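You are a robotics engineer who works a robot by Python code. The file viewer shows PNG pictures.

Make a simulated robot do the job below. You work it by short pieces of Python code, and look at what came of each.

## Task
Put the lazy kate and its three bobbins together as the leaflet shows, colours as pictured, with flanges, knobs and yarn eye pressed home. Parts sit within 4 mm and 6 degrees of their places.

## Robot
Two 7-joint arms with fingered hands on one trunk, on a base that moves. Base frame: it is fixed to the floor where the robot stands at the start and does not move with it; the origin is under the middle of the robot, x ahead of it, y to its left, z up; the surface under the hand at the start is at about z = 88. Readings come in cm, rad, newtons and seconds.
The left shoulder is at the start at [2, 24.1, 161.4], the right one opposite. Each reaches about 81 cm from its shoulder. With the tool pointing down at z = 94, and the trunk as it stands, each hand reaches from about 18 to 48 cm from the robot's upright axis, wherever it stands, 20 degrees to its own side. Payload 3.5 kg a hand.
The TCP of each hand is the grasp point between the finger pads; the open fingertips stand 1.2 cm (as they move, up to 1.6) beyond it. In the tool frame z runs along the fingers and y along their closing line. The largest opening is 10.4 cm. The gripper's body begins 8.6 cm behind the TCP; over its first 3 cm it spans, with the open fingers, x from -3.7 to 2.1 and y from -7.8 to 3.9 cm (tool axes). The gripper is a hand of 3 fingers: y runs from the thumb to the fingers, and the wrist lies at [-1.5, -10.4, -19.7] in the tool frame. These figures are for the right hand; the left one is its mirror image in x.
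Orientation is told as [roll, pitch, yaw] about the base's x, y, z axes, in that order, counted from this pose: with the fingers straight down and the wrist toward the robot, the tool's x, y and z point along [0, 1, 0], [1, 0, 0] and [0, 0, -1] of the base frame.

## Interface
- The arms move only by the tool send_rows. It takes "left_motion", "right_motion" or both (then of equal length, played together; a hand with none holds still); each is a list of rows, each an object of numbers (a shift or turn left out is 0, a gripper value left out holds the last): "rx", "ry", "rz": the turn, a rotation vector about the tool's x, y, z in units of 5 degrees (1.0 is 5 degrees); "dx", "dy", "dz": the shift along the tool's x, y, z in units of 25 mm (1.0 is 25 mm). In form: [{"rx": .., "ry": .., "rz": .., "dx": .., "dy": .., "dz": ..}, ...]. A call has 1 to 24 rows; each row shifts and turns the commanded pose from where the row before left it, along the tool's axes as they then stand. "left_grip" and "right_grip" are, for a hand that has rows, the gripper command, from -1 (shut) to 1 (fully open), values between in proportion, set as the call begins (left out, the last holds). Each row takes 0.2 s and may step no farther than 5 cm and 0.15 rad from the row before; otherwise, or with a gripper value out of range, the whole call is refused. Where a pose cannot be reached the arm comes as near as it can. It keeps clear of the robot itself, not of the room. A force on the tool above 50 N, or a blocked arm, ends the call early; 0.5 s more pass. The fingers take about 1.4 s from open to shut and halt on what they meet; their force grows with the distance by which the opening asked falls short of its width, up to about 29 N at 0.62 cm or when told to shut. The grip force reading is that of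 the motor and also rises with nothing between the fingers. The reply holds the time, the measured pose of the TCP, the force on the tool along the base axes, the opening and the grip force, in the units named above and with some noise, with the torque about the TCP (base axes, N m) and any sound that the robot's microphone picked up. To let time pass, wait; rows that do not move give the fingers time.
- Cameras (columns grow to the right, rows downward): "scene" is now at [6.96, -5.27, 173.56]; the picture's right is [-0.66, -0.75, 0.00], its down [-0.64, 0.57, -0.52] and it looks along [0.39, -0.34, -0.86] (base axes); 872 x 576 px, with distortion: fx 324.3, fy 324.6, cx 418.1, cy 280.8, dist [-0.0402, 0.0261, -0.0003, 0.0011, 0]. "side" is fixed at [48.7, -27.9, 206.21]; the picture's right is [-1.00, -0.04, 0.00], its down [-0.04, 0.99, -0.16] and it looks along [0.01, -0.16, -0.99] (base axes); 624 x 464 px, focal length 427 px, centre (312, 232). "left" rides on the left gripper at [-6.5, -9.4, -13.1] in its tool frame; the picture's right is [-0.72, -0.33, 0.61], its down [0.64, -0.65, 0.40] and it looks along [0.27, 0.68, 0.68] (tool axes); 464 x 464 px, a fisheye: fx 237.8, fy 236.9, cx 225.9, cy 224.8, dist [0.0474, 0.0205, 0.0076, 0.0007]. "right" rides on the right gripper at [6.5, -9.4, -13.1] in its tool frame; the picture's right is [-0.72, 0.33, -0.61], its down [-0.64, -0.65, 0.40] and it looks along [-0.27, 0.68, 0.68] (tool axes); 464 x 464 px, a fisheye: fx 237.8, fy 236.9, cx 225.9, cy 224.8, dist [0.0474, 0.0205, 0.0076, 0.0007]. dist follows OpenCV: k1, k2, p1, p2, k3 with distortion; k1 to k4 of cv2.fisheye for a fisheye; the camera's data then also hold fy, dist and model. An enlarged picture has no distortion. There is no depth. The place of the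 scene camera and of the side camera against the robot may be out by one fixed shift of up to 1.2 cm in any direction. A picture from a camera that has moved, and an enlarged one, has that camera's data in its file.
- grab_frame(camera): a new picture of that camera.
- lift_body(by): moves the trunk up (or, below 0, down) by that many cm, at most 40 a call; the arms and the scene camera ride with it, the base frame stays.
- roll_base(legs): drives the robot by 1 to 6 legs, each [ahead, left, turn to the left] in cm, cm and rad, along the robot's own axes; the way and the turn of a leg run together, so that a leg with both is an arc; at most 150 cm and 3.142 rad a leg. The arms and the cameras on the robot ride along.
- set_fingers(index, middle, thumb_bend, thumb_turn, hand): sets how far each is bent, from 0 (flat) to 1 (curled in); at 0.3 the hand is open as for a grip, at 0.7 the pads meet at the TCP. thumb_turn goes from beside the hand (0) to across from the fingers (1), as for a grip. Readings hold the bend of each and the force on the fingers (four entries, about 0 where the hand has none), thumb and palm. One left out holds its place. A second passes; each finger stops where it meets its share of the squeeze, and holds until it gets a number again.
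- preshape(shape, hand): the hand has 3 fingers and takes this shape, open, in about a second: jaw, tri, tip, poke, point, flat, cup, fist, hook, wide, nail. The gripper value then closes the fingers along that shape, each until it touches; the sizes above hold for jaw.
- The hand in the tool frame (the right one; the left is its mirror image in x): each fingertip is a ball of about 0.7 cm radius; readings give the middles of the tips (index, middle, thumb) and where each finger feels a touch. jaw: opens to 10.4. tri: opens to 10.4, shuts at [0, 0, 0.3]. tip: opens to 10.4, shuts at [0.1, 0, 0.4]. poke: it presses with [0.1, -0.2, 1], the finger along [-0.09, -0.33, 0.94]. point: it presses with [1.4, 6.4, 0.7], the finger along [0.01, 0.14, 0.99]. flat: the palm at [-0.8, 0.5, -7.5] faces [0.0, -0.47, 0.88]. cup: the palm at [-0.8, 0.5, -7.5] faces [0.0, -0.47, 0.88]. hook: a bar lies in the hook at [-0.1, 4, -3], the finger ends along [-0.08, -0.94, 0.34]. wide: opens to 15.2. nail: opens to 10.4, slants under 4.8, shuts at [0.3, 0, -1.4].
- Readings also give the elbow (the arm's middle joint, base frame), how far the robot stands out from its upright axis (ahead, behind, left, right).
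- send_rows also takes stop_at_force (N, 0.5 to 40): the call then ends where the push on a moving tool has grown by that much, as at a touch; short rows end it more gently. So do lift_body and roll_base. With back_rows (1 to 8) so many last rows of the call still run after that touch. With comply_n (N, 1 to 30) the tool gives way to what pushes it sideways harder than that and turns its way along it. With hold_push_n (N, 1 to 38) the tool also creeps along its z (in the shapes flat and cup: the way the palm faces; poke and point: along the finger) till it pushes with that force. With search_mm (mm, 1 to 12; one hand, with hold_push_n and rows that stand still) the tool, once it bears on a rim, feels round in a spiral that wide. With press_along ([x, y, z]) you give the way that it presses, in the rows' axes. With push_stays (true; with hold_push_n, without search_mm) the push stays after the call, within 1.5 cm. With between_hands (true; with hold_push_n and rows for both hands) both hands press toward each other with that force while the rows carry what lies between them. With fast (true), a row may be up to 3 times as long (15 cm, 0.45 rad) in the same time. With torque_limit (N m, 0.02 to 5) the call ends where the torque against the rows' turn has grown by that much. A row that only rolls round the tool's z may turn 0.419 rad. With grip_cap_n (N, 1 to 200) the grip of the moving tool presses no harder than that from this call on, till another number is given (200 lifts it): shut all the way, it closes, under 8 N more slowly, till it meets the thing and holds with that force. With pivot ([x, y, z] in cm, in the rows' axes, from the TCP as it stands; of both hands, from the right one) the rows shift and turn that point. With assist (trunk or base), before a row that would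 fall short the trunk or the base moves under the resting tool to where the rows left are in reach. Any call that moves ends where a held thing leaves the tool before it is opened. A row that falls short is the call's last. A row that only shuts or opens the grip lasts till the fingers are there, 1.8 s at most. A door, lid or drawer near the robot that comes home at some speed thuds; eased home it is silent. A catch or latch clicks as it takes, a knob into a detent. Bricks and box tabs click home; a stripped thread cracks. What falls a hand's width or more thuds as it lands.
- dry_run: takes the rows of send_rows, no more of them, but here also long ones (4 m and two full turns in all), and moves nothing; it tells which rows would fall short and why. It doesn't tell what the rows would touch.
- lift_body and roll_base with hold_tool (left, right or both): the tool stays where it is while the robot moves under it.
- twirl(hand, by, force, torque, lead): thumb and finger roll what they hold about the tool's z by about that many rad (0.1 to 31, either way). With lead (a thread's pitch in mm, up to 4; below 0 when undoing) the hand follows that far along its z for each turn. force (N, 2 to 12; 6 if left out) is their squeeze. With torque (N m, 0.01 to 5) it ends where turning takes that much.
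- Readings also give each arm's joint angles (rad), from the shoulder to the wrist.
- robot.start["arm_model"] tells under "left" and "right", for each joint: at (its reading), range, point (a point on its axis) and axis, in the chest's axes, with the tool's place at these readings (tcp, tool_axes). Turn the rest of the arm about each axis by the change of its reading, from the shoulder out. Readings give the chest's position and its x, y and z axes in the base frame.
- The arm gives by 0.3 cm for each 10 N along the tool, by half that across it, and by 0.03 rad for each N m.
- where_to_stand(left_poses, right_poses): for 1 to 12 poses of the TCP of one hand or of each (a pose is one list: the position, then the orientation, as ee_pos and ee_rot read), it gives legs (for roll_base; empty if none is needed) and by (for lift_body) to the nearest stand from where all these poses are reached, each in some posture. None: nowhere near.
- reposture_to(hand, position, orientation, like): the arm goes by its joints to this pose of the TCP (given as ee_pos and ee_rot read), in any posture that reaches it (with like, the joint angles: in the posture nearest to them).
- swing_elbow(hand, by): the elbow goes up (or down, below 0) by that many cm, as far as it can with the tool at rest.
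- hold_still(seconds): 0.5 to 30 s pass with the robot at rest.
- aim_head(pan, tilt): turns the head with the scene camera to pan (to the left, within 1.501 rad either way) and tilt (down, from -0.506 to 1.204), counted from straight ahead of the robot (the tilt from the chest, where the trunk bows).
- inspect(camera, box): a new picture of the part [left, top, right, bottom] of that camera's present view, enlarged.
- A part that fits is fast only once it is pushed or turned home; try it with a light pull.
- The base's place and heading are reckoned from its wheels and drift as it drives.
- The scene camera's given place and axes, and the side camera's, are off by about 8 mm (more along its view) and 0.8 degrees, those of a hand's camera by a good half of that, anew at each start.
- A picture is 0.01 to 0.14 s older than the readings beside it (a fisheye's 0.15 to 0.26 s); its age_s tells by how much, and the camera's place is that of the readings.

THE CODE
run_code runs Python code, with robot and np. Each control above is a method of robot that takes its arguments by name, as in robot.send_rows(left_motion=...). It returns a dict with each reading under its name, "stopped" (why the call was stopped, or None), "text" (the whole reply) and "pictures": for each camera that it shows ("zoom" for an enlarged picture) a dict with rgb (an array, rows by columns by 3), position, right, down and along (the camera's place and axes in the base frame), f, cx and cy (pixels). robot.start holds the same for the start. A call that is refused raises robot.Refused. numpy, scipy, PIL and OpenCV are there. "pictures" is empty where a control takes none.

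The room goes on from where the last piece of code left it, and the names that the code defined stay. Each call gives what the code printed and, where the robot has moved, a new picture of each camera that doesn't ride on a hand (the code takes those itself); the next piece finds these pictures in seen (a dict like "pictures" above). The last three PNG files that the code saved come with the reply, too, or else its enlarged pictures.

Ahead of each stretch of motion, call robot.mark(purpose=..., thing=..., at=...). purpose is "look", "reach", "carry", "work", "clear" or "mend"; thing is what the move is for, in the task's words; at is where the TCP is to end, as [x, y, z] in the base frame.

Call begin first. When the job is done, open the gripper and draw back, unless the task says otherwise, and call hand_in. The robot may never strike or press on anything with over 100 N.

Request:
begin()

```text
The code runs in /workdir/runs/start0.
t: 0.0
left_ee_pos: [27.95, -5.35, 116.02]
left_ee_rot: [0.0, 0.0, 0.001]
left_wrist_force: [0.1, 0.0, 0.1]
left_ft_torque: [0.0, 0.01, -0.03]
left_gripper_width: 10.39
left_gripper_force: 0.1
left_shape: jaw
left_bend: [0.3, 0.3, 0.3, 0.97]
left_finger forces: [0.0, 0.0, 0.0, 0.1, 0.0, 0.0]
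left_fingertips: [[-0.55, 5.85, 0.28], [1.17, 5.85, 0.39], [-0.03, -5.83, 0.21]]
left_joint angles: [0.25, 0.059, -1.288, 1.785, -0.363, -1.611, 1.253]
left_elbow: [10.17, 22.98, 132.33]
right_ee_pos: [37.58, -42.34, 117.07]
right_ee_rot: [0.0, 0.001, 0.003]
right_wrist_force: [0.1, -0.3, 1.0]
right_ft_torque: [0.0, 0.01, -0.01]
right_gripper_width: 10.35
right_gripper_force: 0.1
right_shape: jaw
right_bend: [0.3, 0.3, 0.3, 0.97]
right_finger forces: [0.0, 0.0, 0.1, 0.1, 0.0, 0.1]
right_fingertips: [[0.59, 5.79, 0.29], [-1.09, 5.88, 0.36], [-0.04, -5.91, 0.21]]
right_joint angles: [-0.019, 1.258, -0.578, 1.813, 0.565, -0.571, 0.806]
right_elbow: [3.99, -52.52, 150.29]
trunk travel left (down, up): [-70.8, 4.6]
robot x, y, heading: [0.15, 0.14, -0.004]
stands out: [45.2, 24.0, 30.2, 59.2]
chest position: [-0.04, 0.02, 161.41]
chest axes: [[1.0, 0.0, -0.0006], [0.0, 1.0, 0.0], [0.0006, 0.0, 1.0]]
head pan, tilt: [-0.726, 1.03]
at 0 s; pictures: scene, side
```

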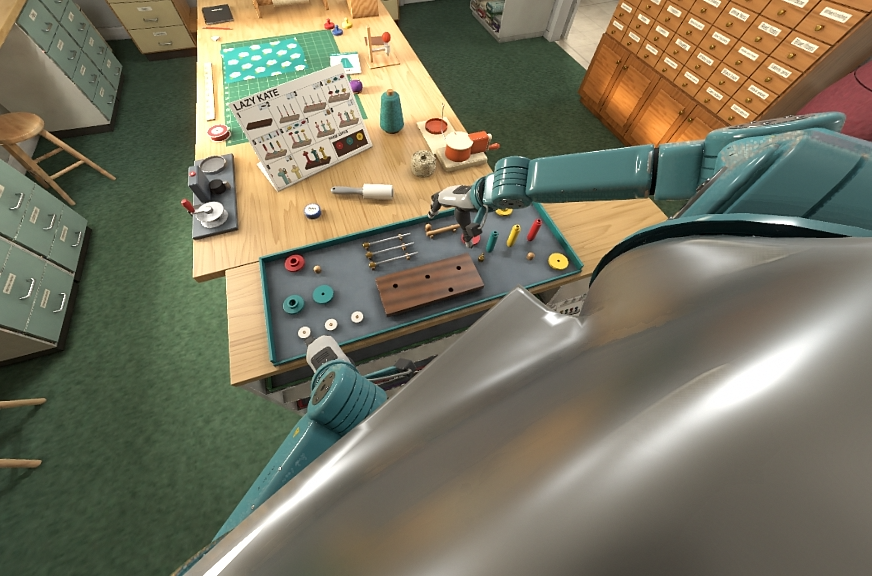

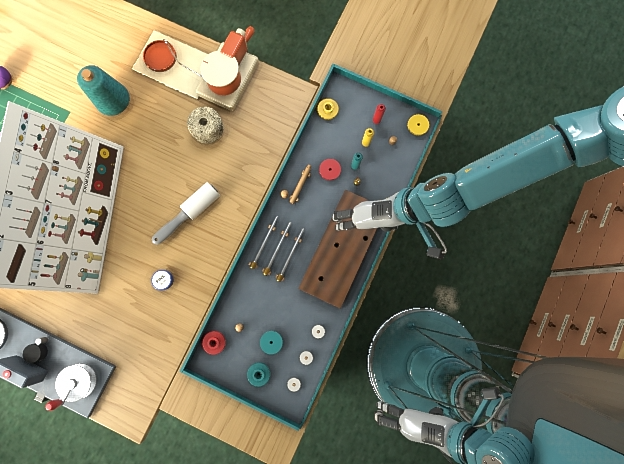

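```python
from PIL import Image
import cv2, json
def save(p,name):
    Image.fromarray(p['rgb']).save(name)
r=robot.inspect(camera='scene', box=[225,60,385,200])
print(r['text'])
z=r['pictures']['zoom']; print(z.keys(), z['rgb'].shape)
save(z,'leaf_scene.png')
r=robot.inspect(camera='side', box=[0,95,140,300])
z=r['pictures']['zoom']; print(z['rgb'].shape)
Image.fromarray(np.rot90(z['rgb'],1)).save('leaf_side.png')
print(robot.start.keys())
print(robot.start['arm_model'])
```

```text
4.03 times; it has an f, cx and cy of its own
dict_keys(['position', 'right', 'down', 'along', 'f', 'cx', 'cy', 'age_s', 'rgb']) (577, 872, 3)
(464, 624, 3)
dict_keys(['stopped', 'text', 't', 'left_ee_pos', 'left_ee_rot', 'left_wrist_force', 'left_ft_torque', 'left_gripper_width', 'left_gripper_force', 'left_shape', 'left_bend', 'left_finger forces', 'left_fingertips', 'left_joint angles', 'left_elbow', 'right_ee_pos', 'right_ee_rot', 'right_wrist_force', 'right_ft_torque', 'right_gripper_width', 'right_gripper_force', 'right_shape', 'right_bend', 'right_finger forces', 'right_fingertips', 'right_joint angles', 'right_elbow', 'trunk travel left (down, up)', 'robot x, y, heading', 'stands out', 'chest position', 'chest axes', 'head pan, tilt', 'pictures', 'arm_model'])
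{'left': {'at': [0.25028, 0.05899, -1.2877, 1.7853, -0.3632, -1.61076, 1.25262], 'range': [[-1.15192, 2.96706], [-0.40143, 2.56563], [-2.56563, 2.56563], [0.03491, 2.51327], [-2.86234, 2.86234], [-2.00713, 2.00713], [-3.00197, 3.00197]], 'point': [[2.0, 17.35, 0.0], [2.0, 24.05, 0.0], [4.24, 24.58, -8.75], [10.27, 23.07, -29.13], [13.15, 14.2, -29.88], [17.42, -3.77, -25.71], [20.73, -3.77, -30.1]], 'axis': [[0.0, -1.0, 0.0], [0.9689, 0.0, 0.2476], [-0.2472, -0.0589, 0.9672], [-0.9262, -0.2788, -0.2537], [-0.2255, 0.9491, -0.22], [-0.7585, -0.3127, -0.5718], [-0.602, 0.0, 0.7985]], 'slides': [False, False, False, False, False, False, False], 'tcp': [27.87, -5.28, -45.43], 'tool_axes': [[0.0001, 1.0, 0.0001], [1.0, -0.0001, 0.0002], [0.0002, 0.0001, -1.0]]}, 'right': {'at': [-0.01868, 1.25908, -0.57823, 1.81305, 0.56636, -0.57072, 0.80704], 'range': [[-1.15192, 2.96706], [-0.40143, 2.56563], [-2.56563, 2.56563], [0.03491, 2.51327], [-2.86234, 2.86234], [-2.00713, 2.00713], [-3.00197, 3.00197]], 'point': [[2.0, -17.35, 0.0], [2.0, -24.05, 0.0], [1.95, -32.66, -2.77], [4.2, -52.28, -10.79], [11.93, -51.33, -15.99], [27.16, -43.93, -24.45], [30.47, -43.93, -28.84]], 'axis': [[0.0, -1.0, 0.0], [-0.9998, 0.0, 0.0187], [-0.0057, -0.9518, -0.3066], [0.5614, -0.2568, 0.7867], [0.8047, 0.391, -0.4467], [0.5773, -0.6909, 0.4352], [0.6024, 0.0005, -0.7982]], 'slides': [False, False, False, False, False, False, False], 'tcp': [37.62, -42.41, -44.16], 'tool_axes': [[-0.0012, 1.0, -0.0003], [1.0, 0.0012, 0.0007], [0.0007, -0.0003, -1.0]]}}
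at 0 s; pictures: leaf_scene.png, leaf_side.png
```

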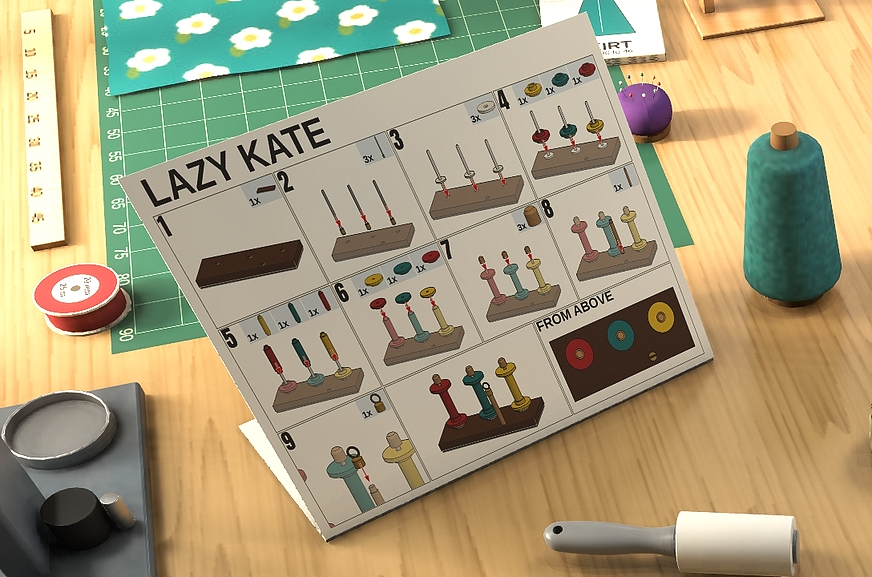

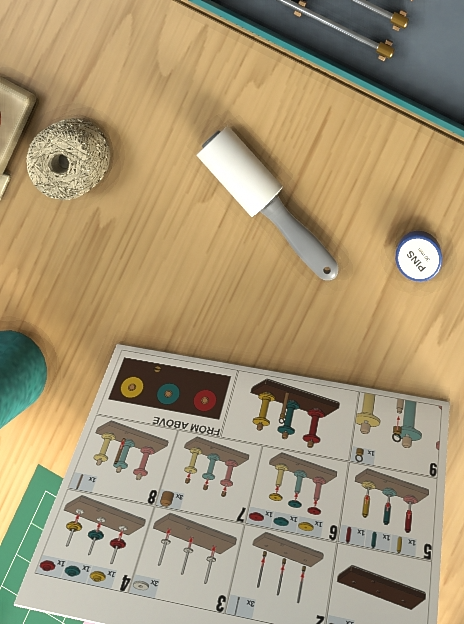

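```python
def zoom(cam,box,name=None,up=1,rot=0):
    r=robot.inspect(camera=cam, box=box)
    z=r['pictures']['zoom']
    if name:
        im=Image.fromarray(np.rot90(z['rgb'],rot))
        if up!=1: im=im.resize((int(im.width*up),int(im.height*up)),Image.LANCZOS)
        im.save(name)
    return z
zoom('scene',[230,70,320,140],'a.png',1.5)
zoom('scene',[290,65,380,135],'b.png',1.5)
zoom('scene',[265,115,375,190],'c.png',1.5)
```

```text
at 0 s; pictures: a.png, b.png, c.png
```

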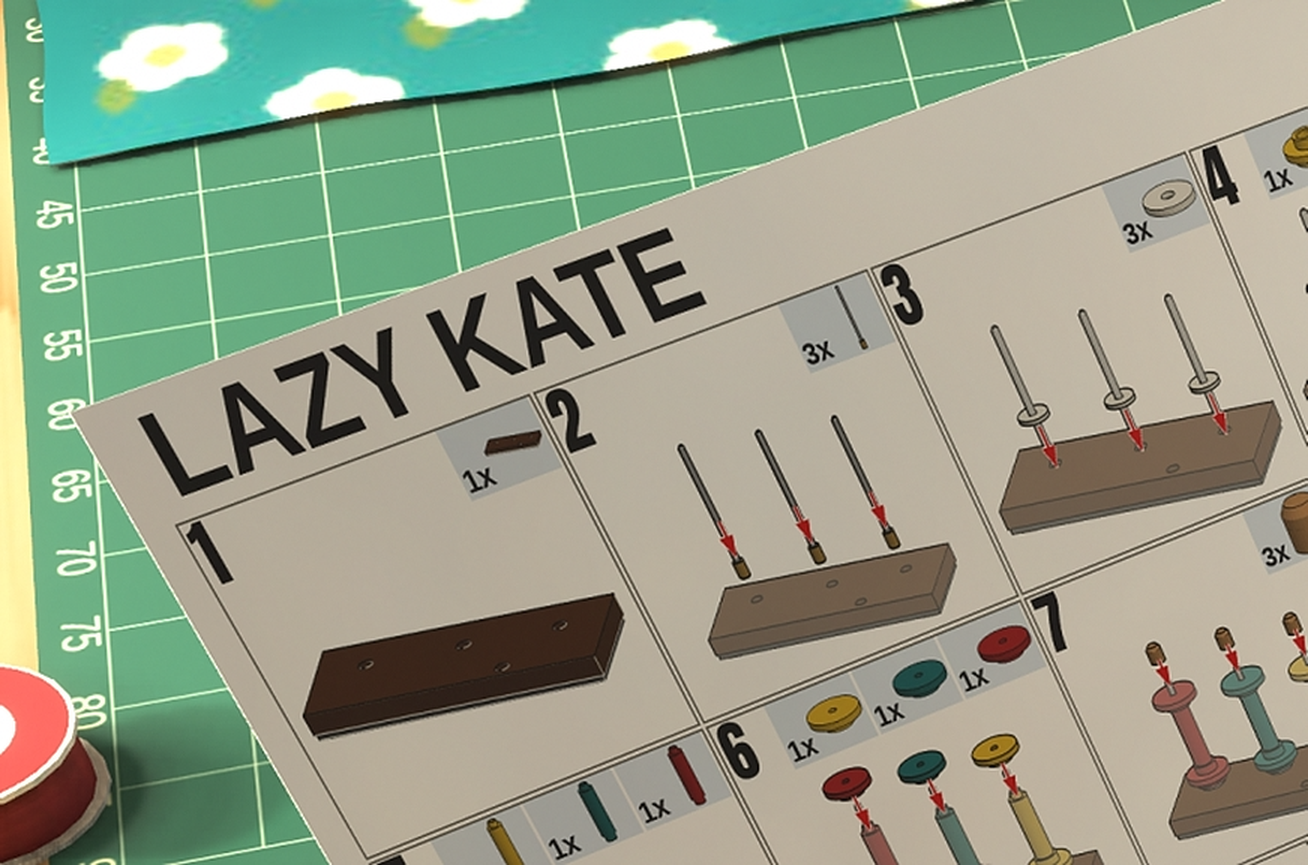

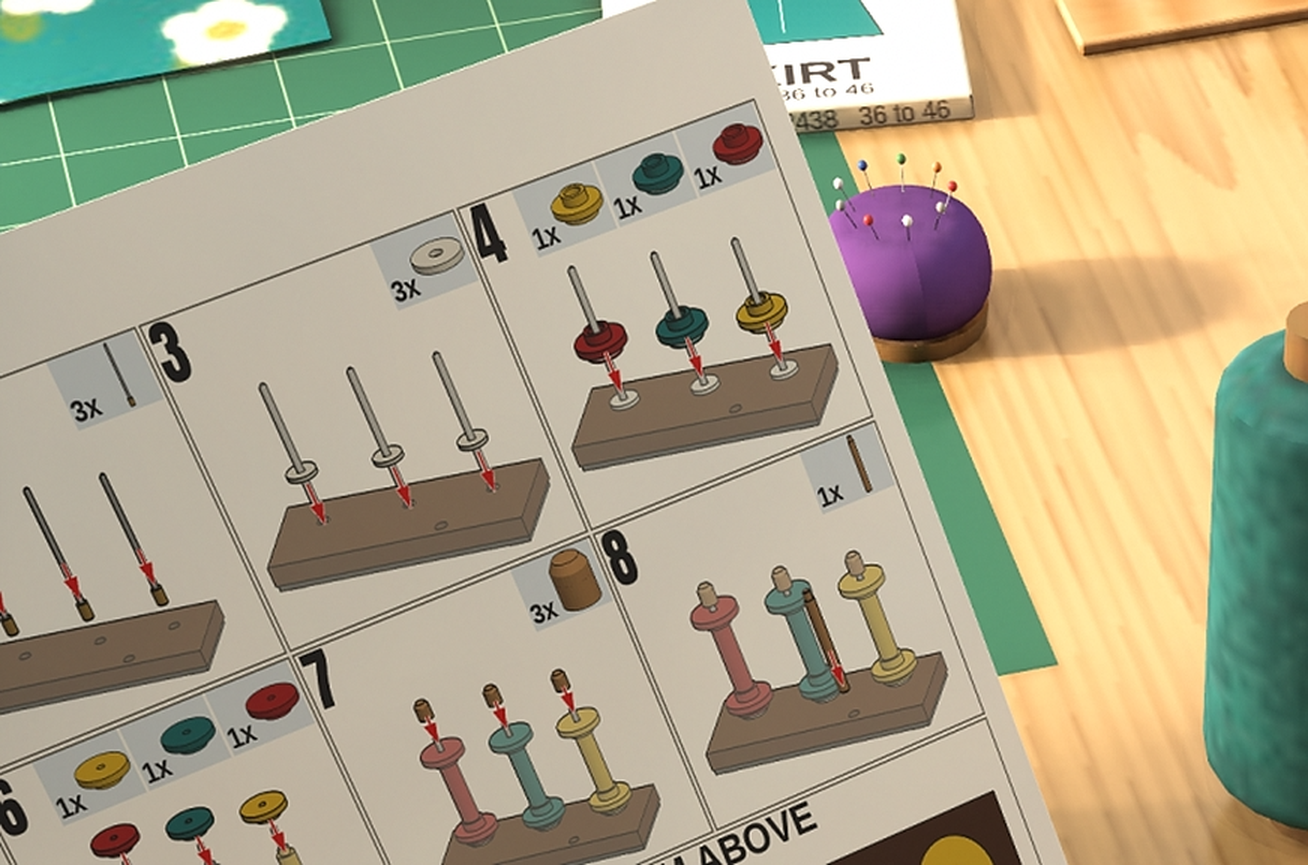

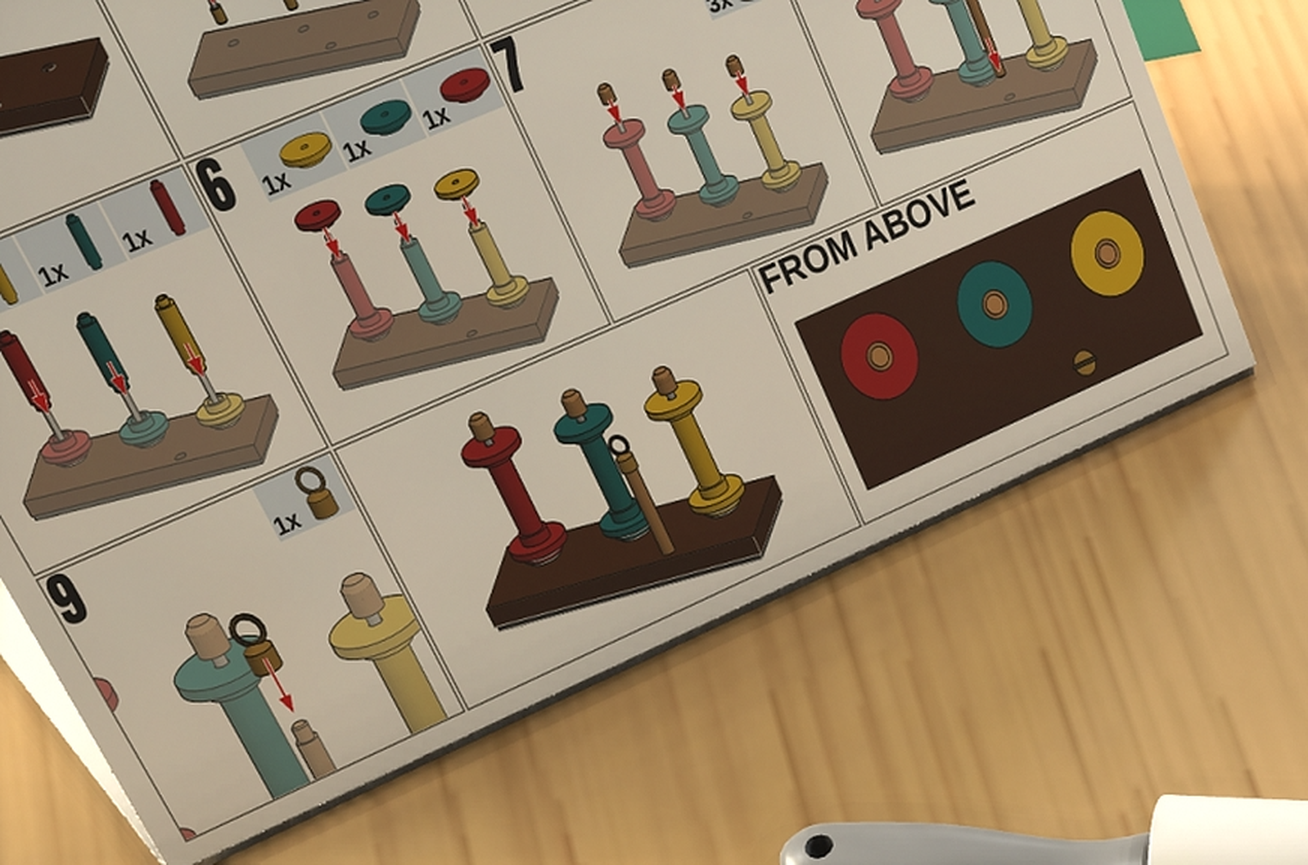

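```python
zoom('scene',[255,225,395,365],'a.png',1.5)
zoom('scene',[350,200,500,320],'b.png',1.5)
zoom('scene',[450,190,590,300],'c.png',1.5)
```

```text
at 0 s; pictures: a.png, b.png, c.png
```

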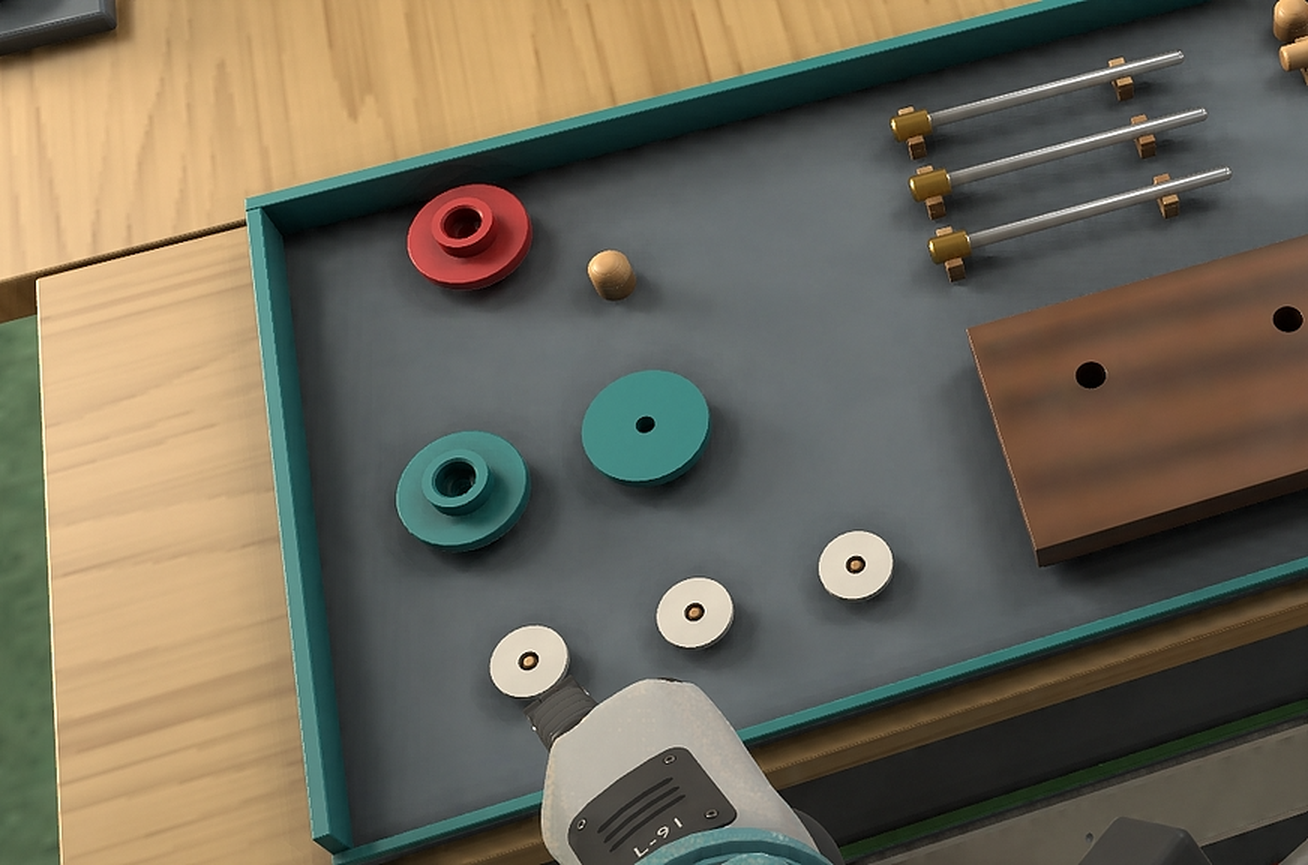

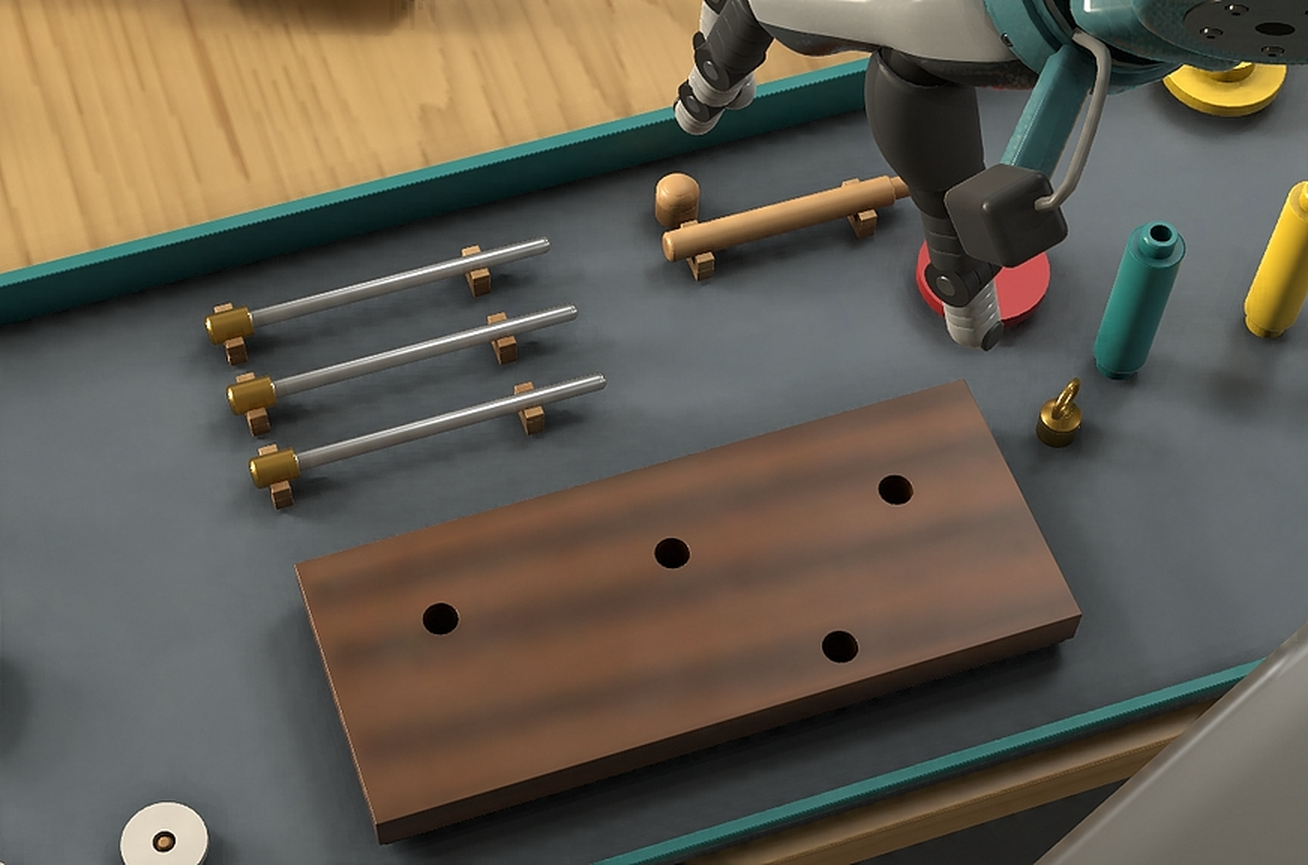

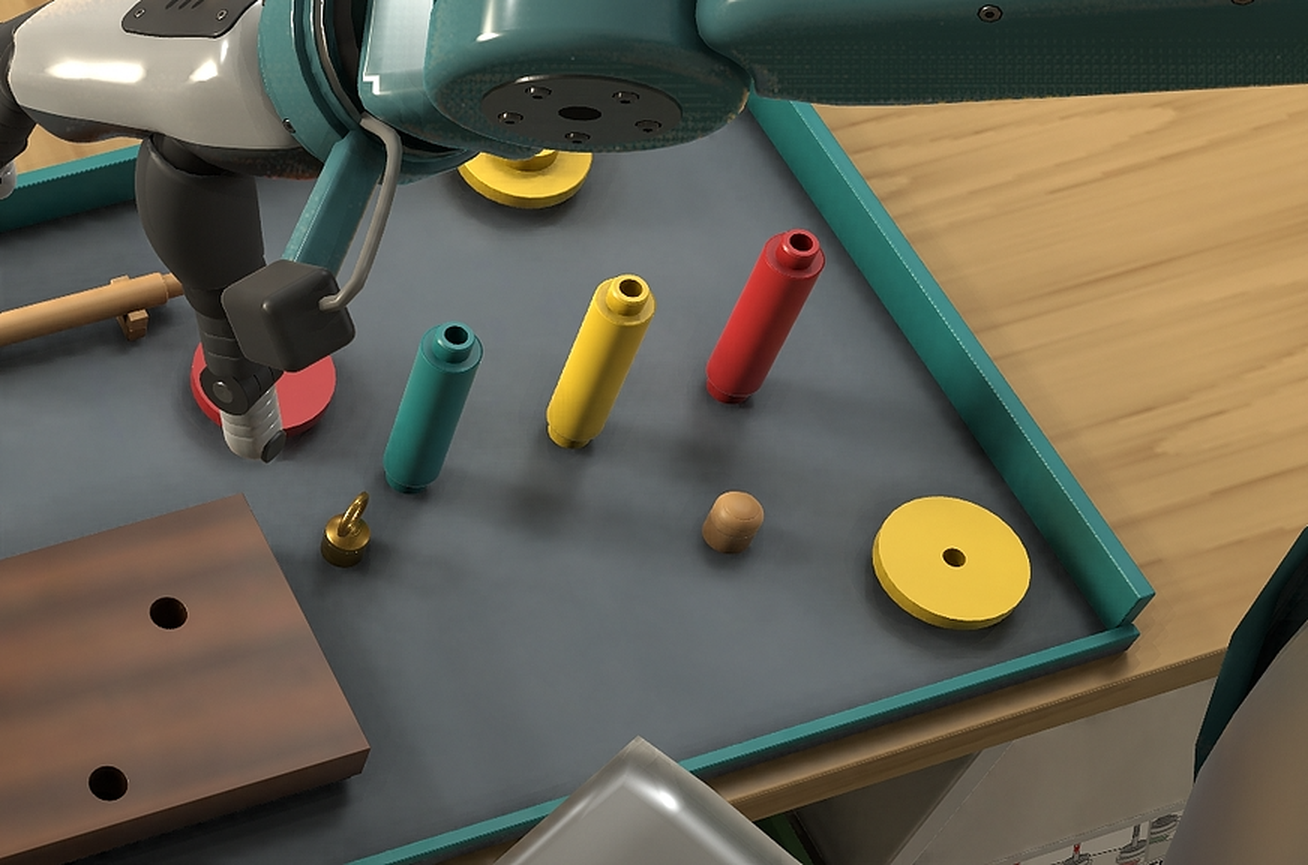

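```python
zoom('side',[300,85,440,205],'a.png',2)
zoom('side',[235,155,385,310],'b.png',2)
zoom('side',[190,305,345,410],'c.png',2)
```

```text
at 0 s; pictures: a.png, b.png, c.png
```

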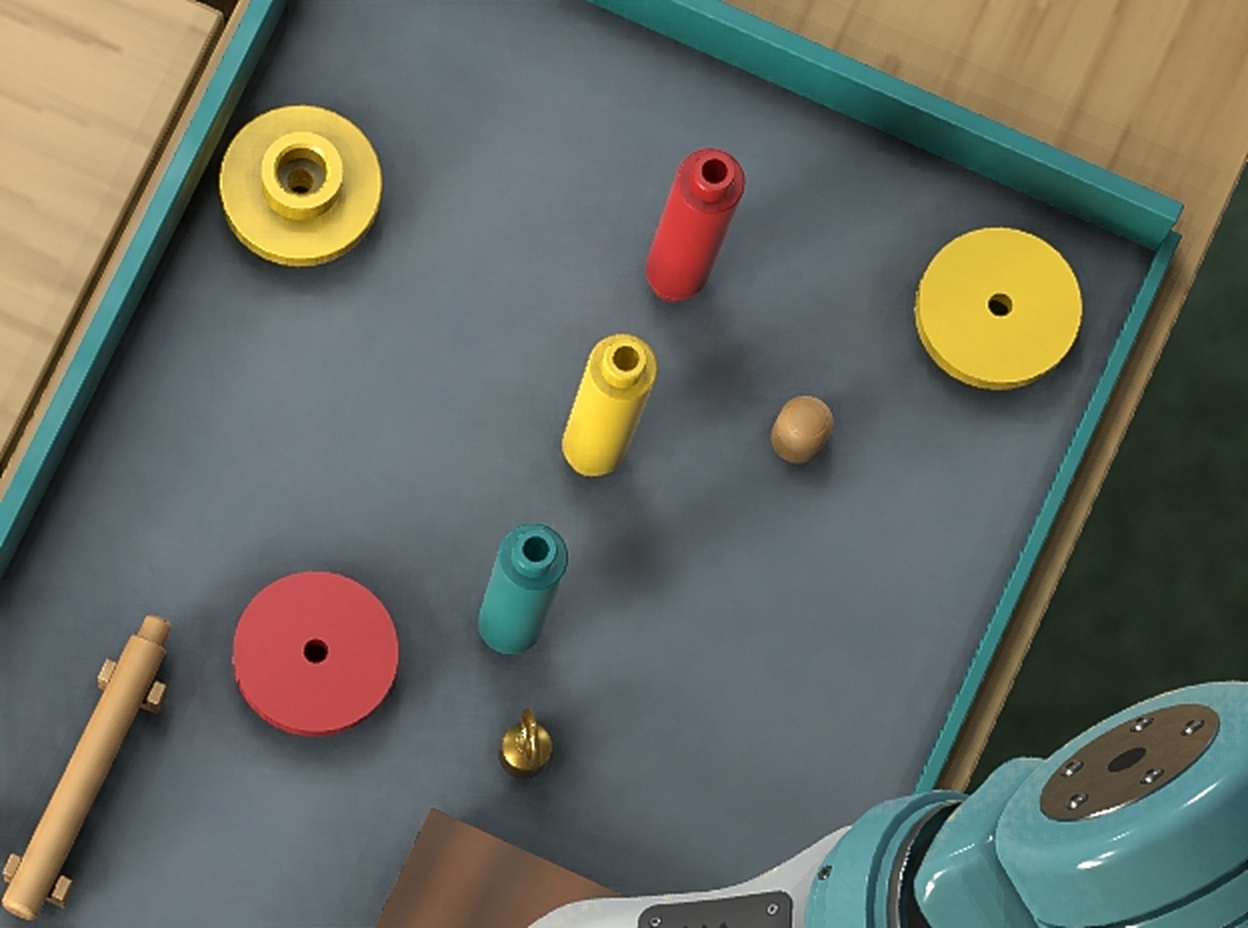

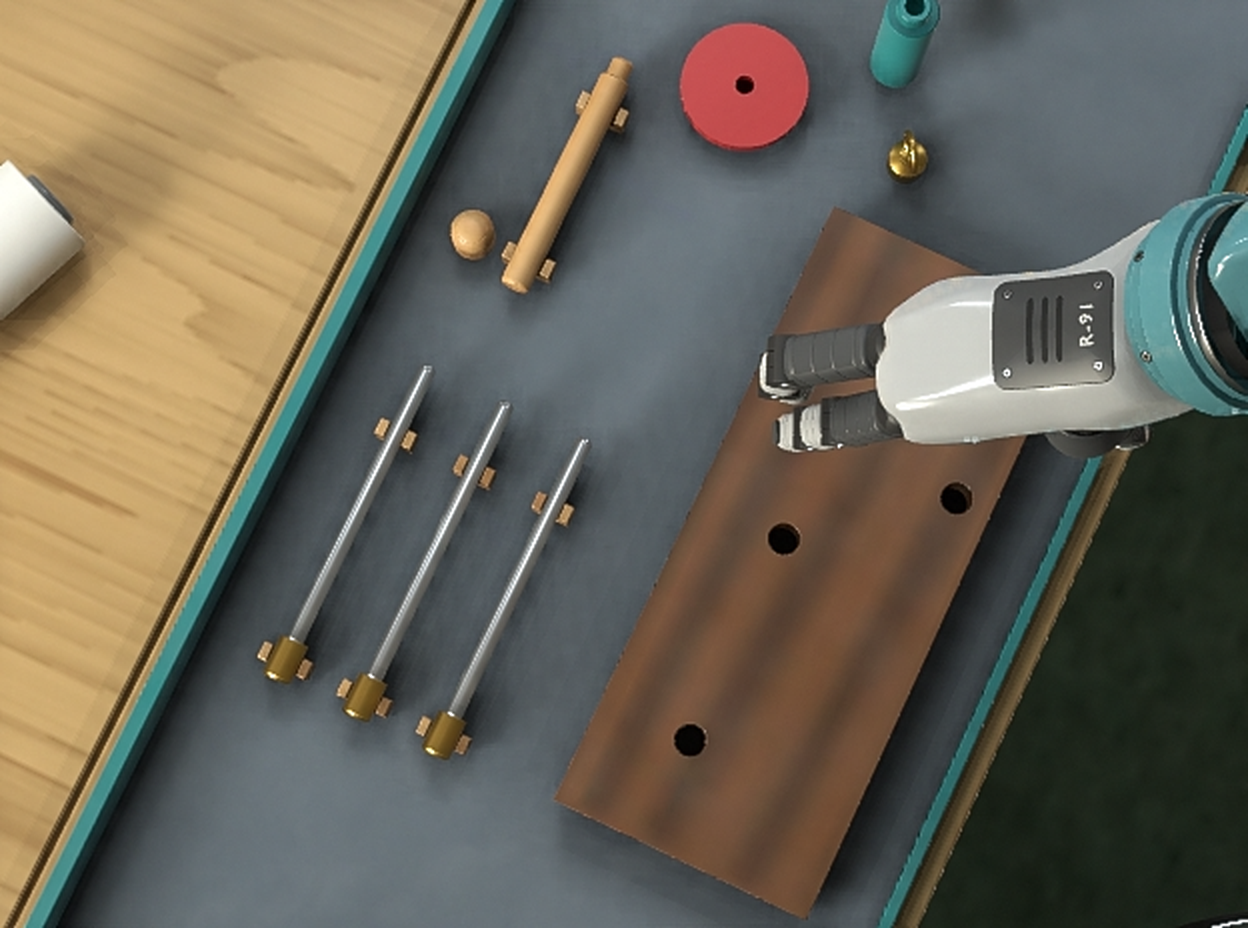

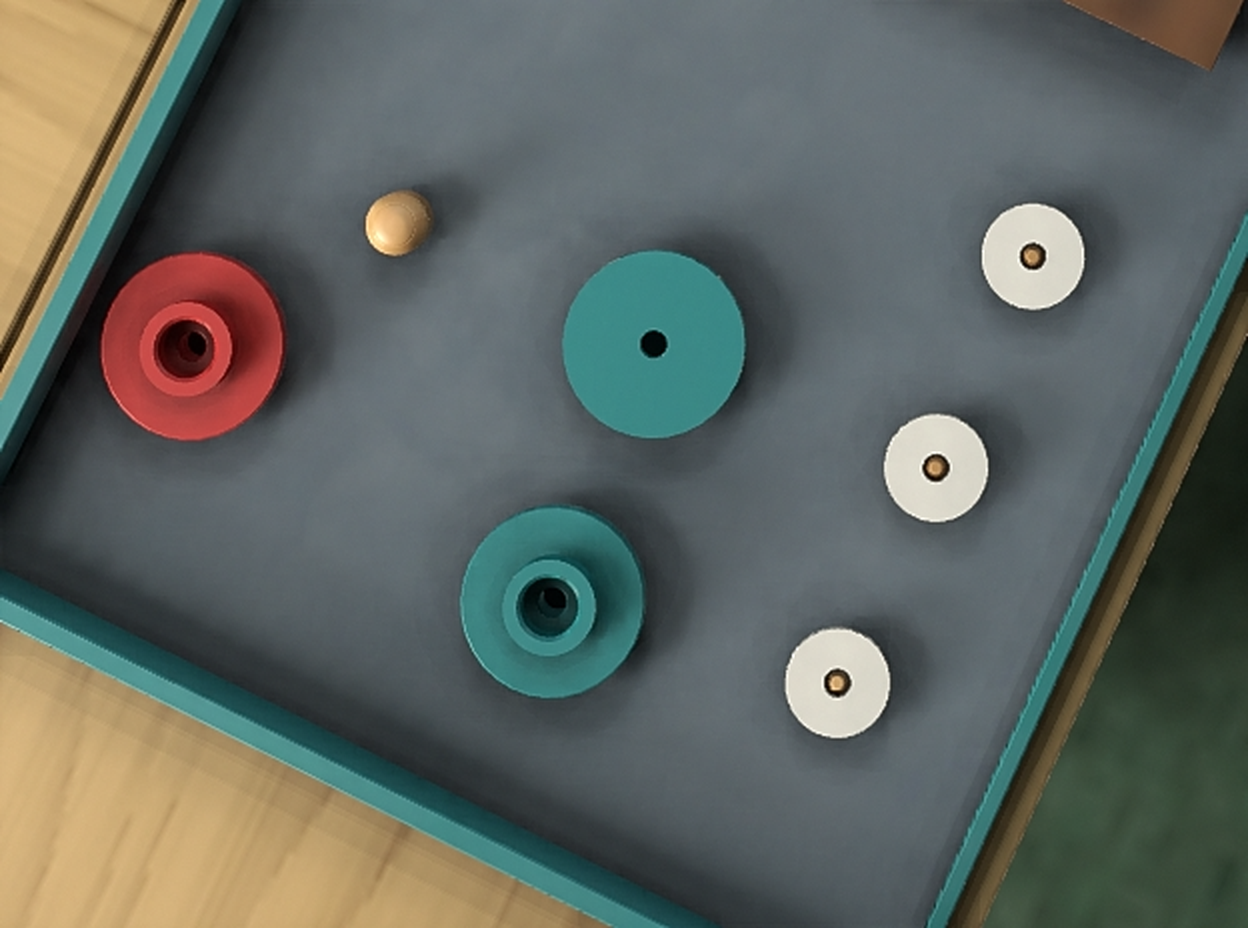

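```python
for c in ['left','right']:
    r=robot.grab_frame(camera=c)
    p=r['pictures'][c]
    print({k:v for k,v in p.items() if k!='rgb'})
    Image.fromarray(p['rgb']).resize((928,928),Image.LANCZOS).save(c+'.png')
for c in ['scene','side']:
    print({k:v for k,v in robot.start['pictures'][c].items() if k!='rgb'})
```

```text
{'position': array([ 18.46, -11.72, 129.12]), 'right': array([-0.3271, -0.7193, -0.6129]), 'down': array([-0.6527,  0.6409, -0.4039]), 'along': array([ 0.6834,  0.2679, -0.6792]), 'f': 237.8, 'cx': 225.9, 'cy': 224.8, 'fy': 236.9, 'dist': array([0.0474, 0.0205, 0.0076, 0.0007]), 'model': 'fisheye', 'age_s': 0.195}
{'position': array([ 28.11, -35.87, 130.14]), 'right': array([ 0.3264, -0.7191,  0.6135]), 'down': array([-0.6521, -0.6411, -0.4045]), 'along': array([ 0.6843, -0.2679, -0.6782]), 'f': 237.8, 'cx': 225.9, 'cy': 224.8, 'fy': 236.9, 'dist': array([0.0474, 0.0205, 0.0076, 0.0007]), 'model': 'fisheye', 'age_s': 0.222}
{'position': array([  6.96,  -5.27, 173.56]), 'right': array([-0.6644, -0.7474,  0.    ]), 'down': array([-0.6406,  0.5695, -0.5151]), 'along': array([ 0.385 , -0.3422, -0.8571]), 'f': 324.3, 'cx': 418.1, 'cy': 280.8, 'fy': 324.6, 'dist': array([-0.0402,  0.0261, -0.0003,  0.0011,  0.    ]), 'model': 'radial', 'age_s': 0.096}
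{'position': array([ 48.7 , -27.9 , 206.21]), 'right': array([-0.999 , -0.0442,  0.    ]), 'down': array([-0.0437,  0.9863, -0.1591]), 'along': array([ 0.007 , -0.159 , -0.9873]), 'f': 426.9, 'cx': 312.0, 'cy': 232.0, 'age_s': 0.118}
at 0 s; pictures: left.png, right.png
```

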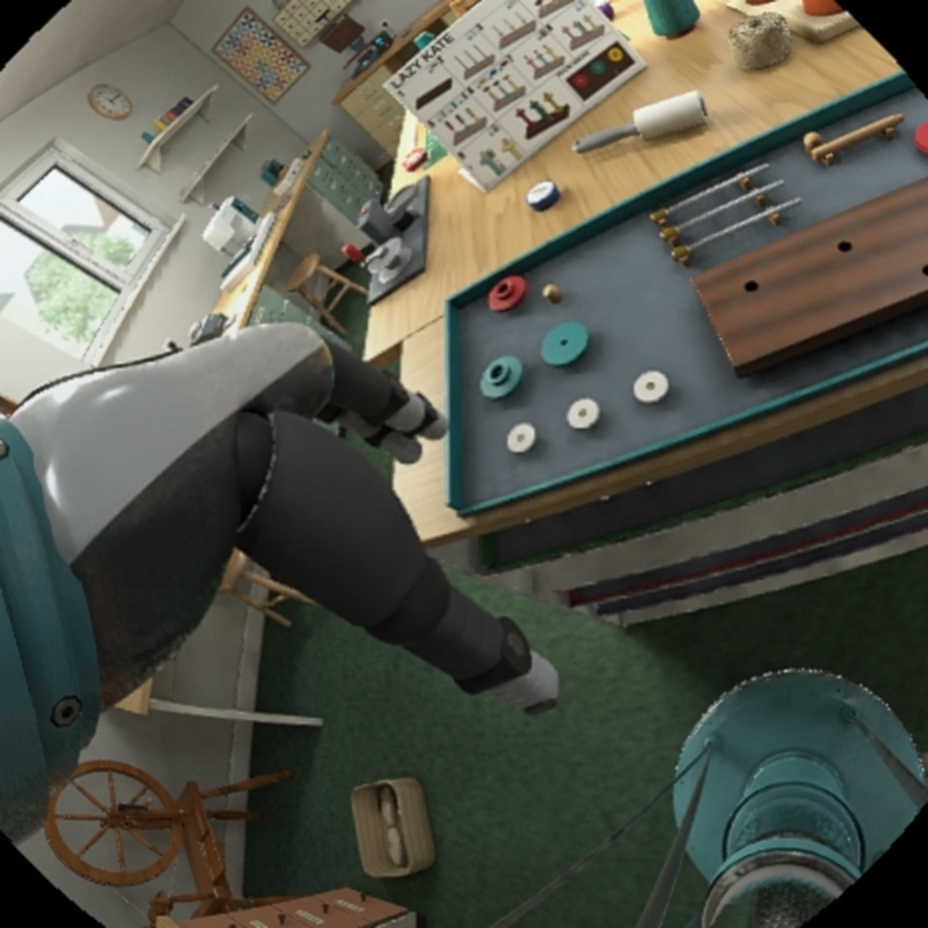

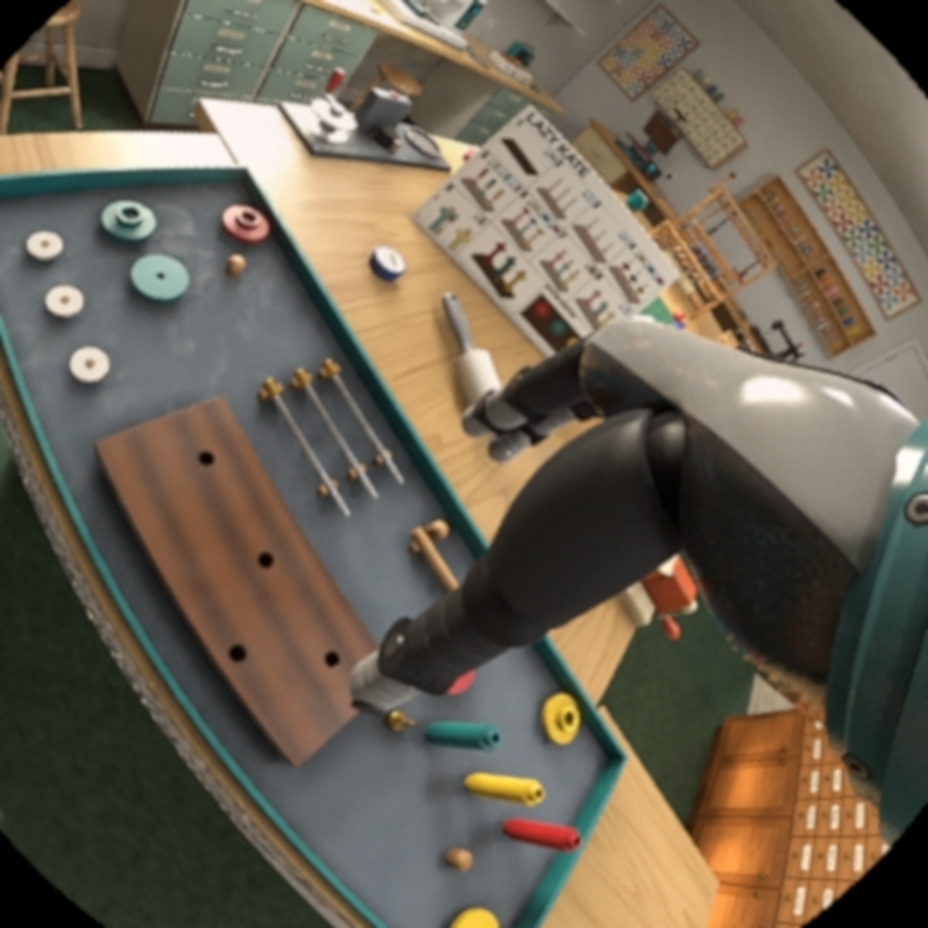

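```python
from scipy.spatial.transform import Rotation as Rot
from scipy.optimize import least_squares
np.set_printoptions(precision=3,suppress=True,linewidth=160)
def camR(p): return np.array([p['right'],p['down'],p['along']]).T
def proj(p,X):
    X=np.atleast_2d(np.array(X,float)); Xc=(X-p['position'])@camR(p)
    f=p['f']; fy=p.get('fy',f)
    m=p.get('model')
    if m=='fisheye':
        r=np.hypot(Xc[:,0],Xc[:,1]); th=np.arctan2(r,Xc[:,2]); k=p['dist']
        td=th*(1+k[0]*th**2+k[1]*th**4+k[2]*th**6+k[3]*th**8)
        x=td*Xc[:,0]/np.maximum(r,1e-9); y=td*Xc[:,1]/np.maximum(r,1e-9)
    else:
        x=Xc[:,0]/Xc[:,2]; y=Xc[:,1]/Xc[:,2]
        if m=='radial':
            k1,k2,p1,p2,k3=p['dist']; r2=x*x+y*y; s=1+k1*r2+k2*r2**2+k3*r2**3
            x,y=x*s+2*p1*x*y+p2*(r2+2*x*x), y*s+p1*(r2+2*y*y)+2*p2*x*y
    return np.c_[f*x+p['cx'],fy*y+p['cy']]
def ray(p,uv):
    uv=np.atleast_2d(np.array(uv,float)); f=p['f']; fy=p.get('fy',f); m=p.get('model')
    K=np.array([[f,0,p['cx']],[0,fy,p['cy']],[0,0,1]])
    if m=='fisheye':
        x=(uv[:,0]-p['cx'])/f; y=(uv[:,1]-p['cy'])/fy; td=np.hypot(x,y); th=td.copy(); k=p['dist']
        for i in range(30):
            th=th-(th*(1+k[0]*th**2+k[1]*th**4+k[2]*th**6+k[3]*th**8)-td)/(1+3*k[0]*th**2+5*k[1]*th**4+7*k[2]*th**6+9*k[3]*th**8)
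        d=np.c_[np.sin(th)*x/np.maximum(td,1e-9),np.sin(th)*y/np.maximum(td,1e-9),np.cos(th)]
    elif m=='radial':
        n=cv2.undistortPoints(uv[:,None,:],K,np.array(p['dist']))[:,0]; d=np.c_[n,np.ones(len(n))]
    else:
        d=np.c_[(uv[:,0]-p['cx'])/f,(uv[:,1]-p['cy'])/fy,np.ones(len(uv))]
    d=d@camR(p).T
    return d/np.linalg.norm(d,axis=1)[:,None]
def onz(p,uv,z):
    d=ray(p,uv); t=(z-p['position'][2])/d[:,2]; return p['position']+d*t[:,None]
def tri(obs):
    A=np.zeros((3,3));b=np.zeros(3)
    for p,uv in obs:
        d=ray(p,uv)[0];M=np.eye(3)-np.outer(d,d);A+=M;b+=M@p['position']
    X=np.linalg.solve(A,b)
    return X,[np.linalg.norm(np.cross(X-p['position'],ray(p,uv)[0])) for p,uv in obs]
P0={c:robot.grab_frame(camera=c)['pictures'][c] for c in ['scene','side','left','right']}
S,D,L,R=P0['scene'],P0['side'],P0['left'],P0['right']
pts={'h1':[(395,286),(325,278),(751,286),(206,458)],'h2':[(427,276.5),(337,244.5),(844,246),(266,560)],
'w1':[(357,317),(318.5,331),(651,386),(90,364)],'w3':[(304,332),(293.5,384.5),(521,438),(45,245)],'tealU':[(322.5,293),(271.5,342),(564,343),(160,276)]}
for k,v in pts.items():
    o=[(S,v[0]),(D,v[1]),(L,np.array(v[2])/2),(R,np.array(v[3])/2)]
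    print(k,*tri(o)); print('   ',tri(o[:2])[0],tri(o[2:])[0])
```

```text
h1 [ 46.027 -32.204  92.068] [np.float64(0.8882739545212853), np.float64(1.9098299520639168), np.float64(0.5834826757765711), np.float64(0.8466089876201199)]
    [ 46.13  -32.846  92.055] [ 45.801 -31.503  92.219]
h2 [ 42.921 -41.823  90.668] [np.float64(0.7691324683266926), np.float64(1.5625957094118013), np.float64(0.3189744024200195), np.float64(1.048687641977119)]
    [ 43.117 -42.431  90.504] [ 42.122 -40.714  91.907]
w1 [ 46.533 -18.341  90.072] [np.float64(0.7099375345662206), np.float64(1.7266225637225465), np.float64(0.5515850861164958), np.float64(0.8607749277293121)]
    [ 47.046 -18.974  89.026] [ 45.972 -17.787  90.564]
w3 [52.283 -4.636 90.354] [np.float64(0.7600402665414434), np.float64(1.5964328267247845), np.float64(0.6173210117867721), np.float64(0.7411760962865033)]
    [52.904 -5.085 89.607] [51.69  -4.214 90.623]
tealU [ 58.816 -15.058  90.64 ] [np.float64(0.860493792599238), np.float64(1.6718993066676582), np.float64(0.6741216477790571), np.float64(0.9433871464632501)]
    [ 59.285 -15.691  90.545] [ 57.911 -14.543  91.122]
at 0 s; pictures: none, as the robot has not moved
```

```python
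rs=[robot.grab_frame(camera='right') for i in range(4)]
print(rs[0].keys()); print(rs[0]['text'])
for r in rs: print(r['pictures']['right']['position'], r['pictures']['right']['along'])
z=zoom('right',[150,290,260,380],'a.png',2)
print({k:v for k,v in z.items() if k!='rgb'})
z=zoom('right',[215,160,325,250],'b.png',2)
z=zoom('left',[210,290,300,380],'c.png',2)
```

```text
dict_keys(['stopped', 'text', 'taken', 'pictures'])
taken
[ 28.11 -35.87 130.14] [ 0.684 -0.268 -0.678]
[ 28.11 -35.87 130.14] [ 0.684 -0.268 -0.678]
[ 28.11 -35.87 130.14] [ 0.684 -0.268 -0.678]
[ 28.11 -35.87 130.14] [ 0.684 -0.268 -0.678]
{'position': array([ 28.11, -35.87, 130.14]), 'right': array([ 0.326, -0.719,  0.614]), 'down': array([-0.652, -0.641, -0.405]), 'along': array([ 0.684, -0.268, -0.678]), 'f': 861.3, 'cx': 322.6, 'cy': -220.9, 'age_s': 0.222}
at 0 s; pictures: a.png, b.png, c.png
```

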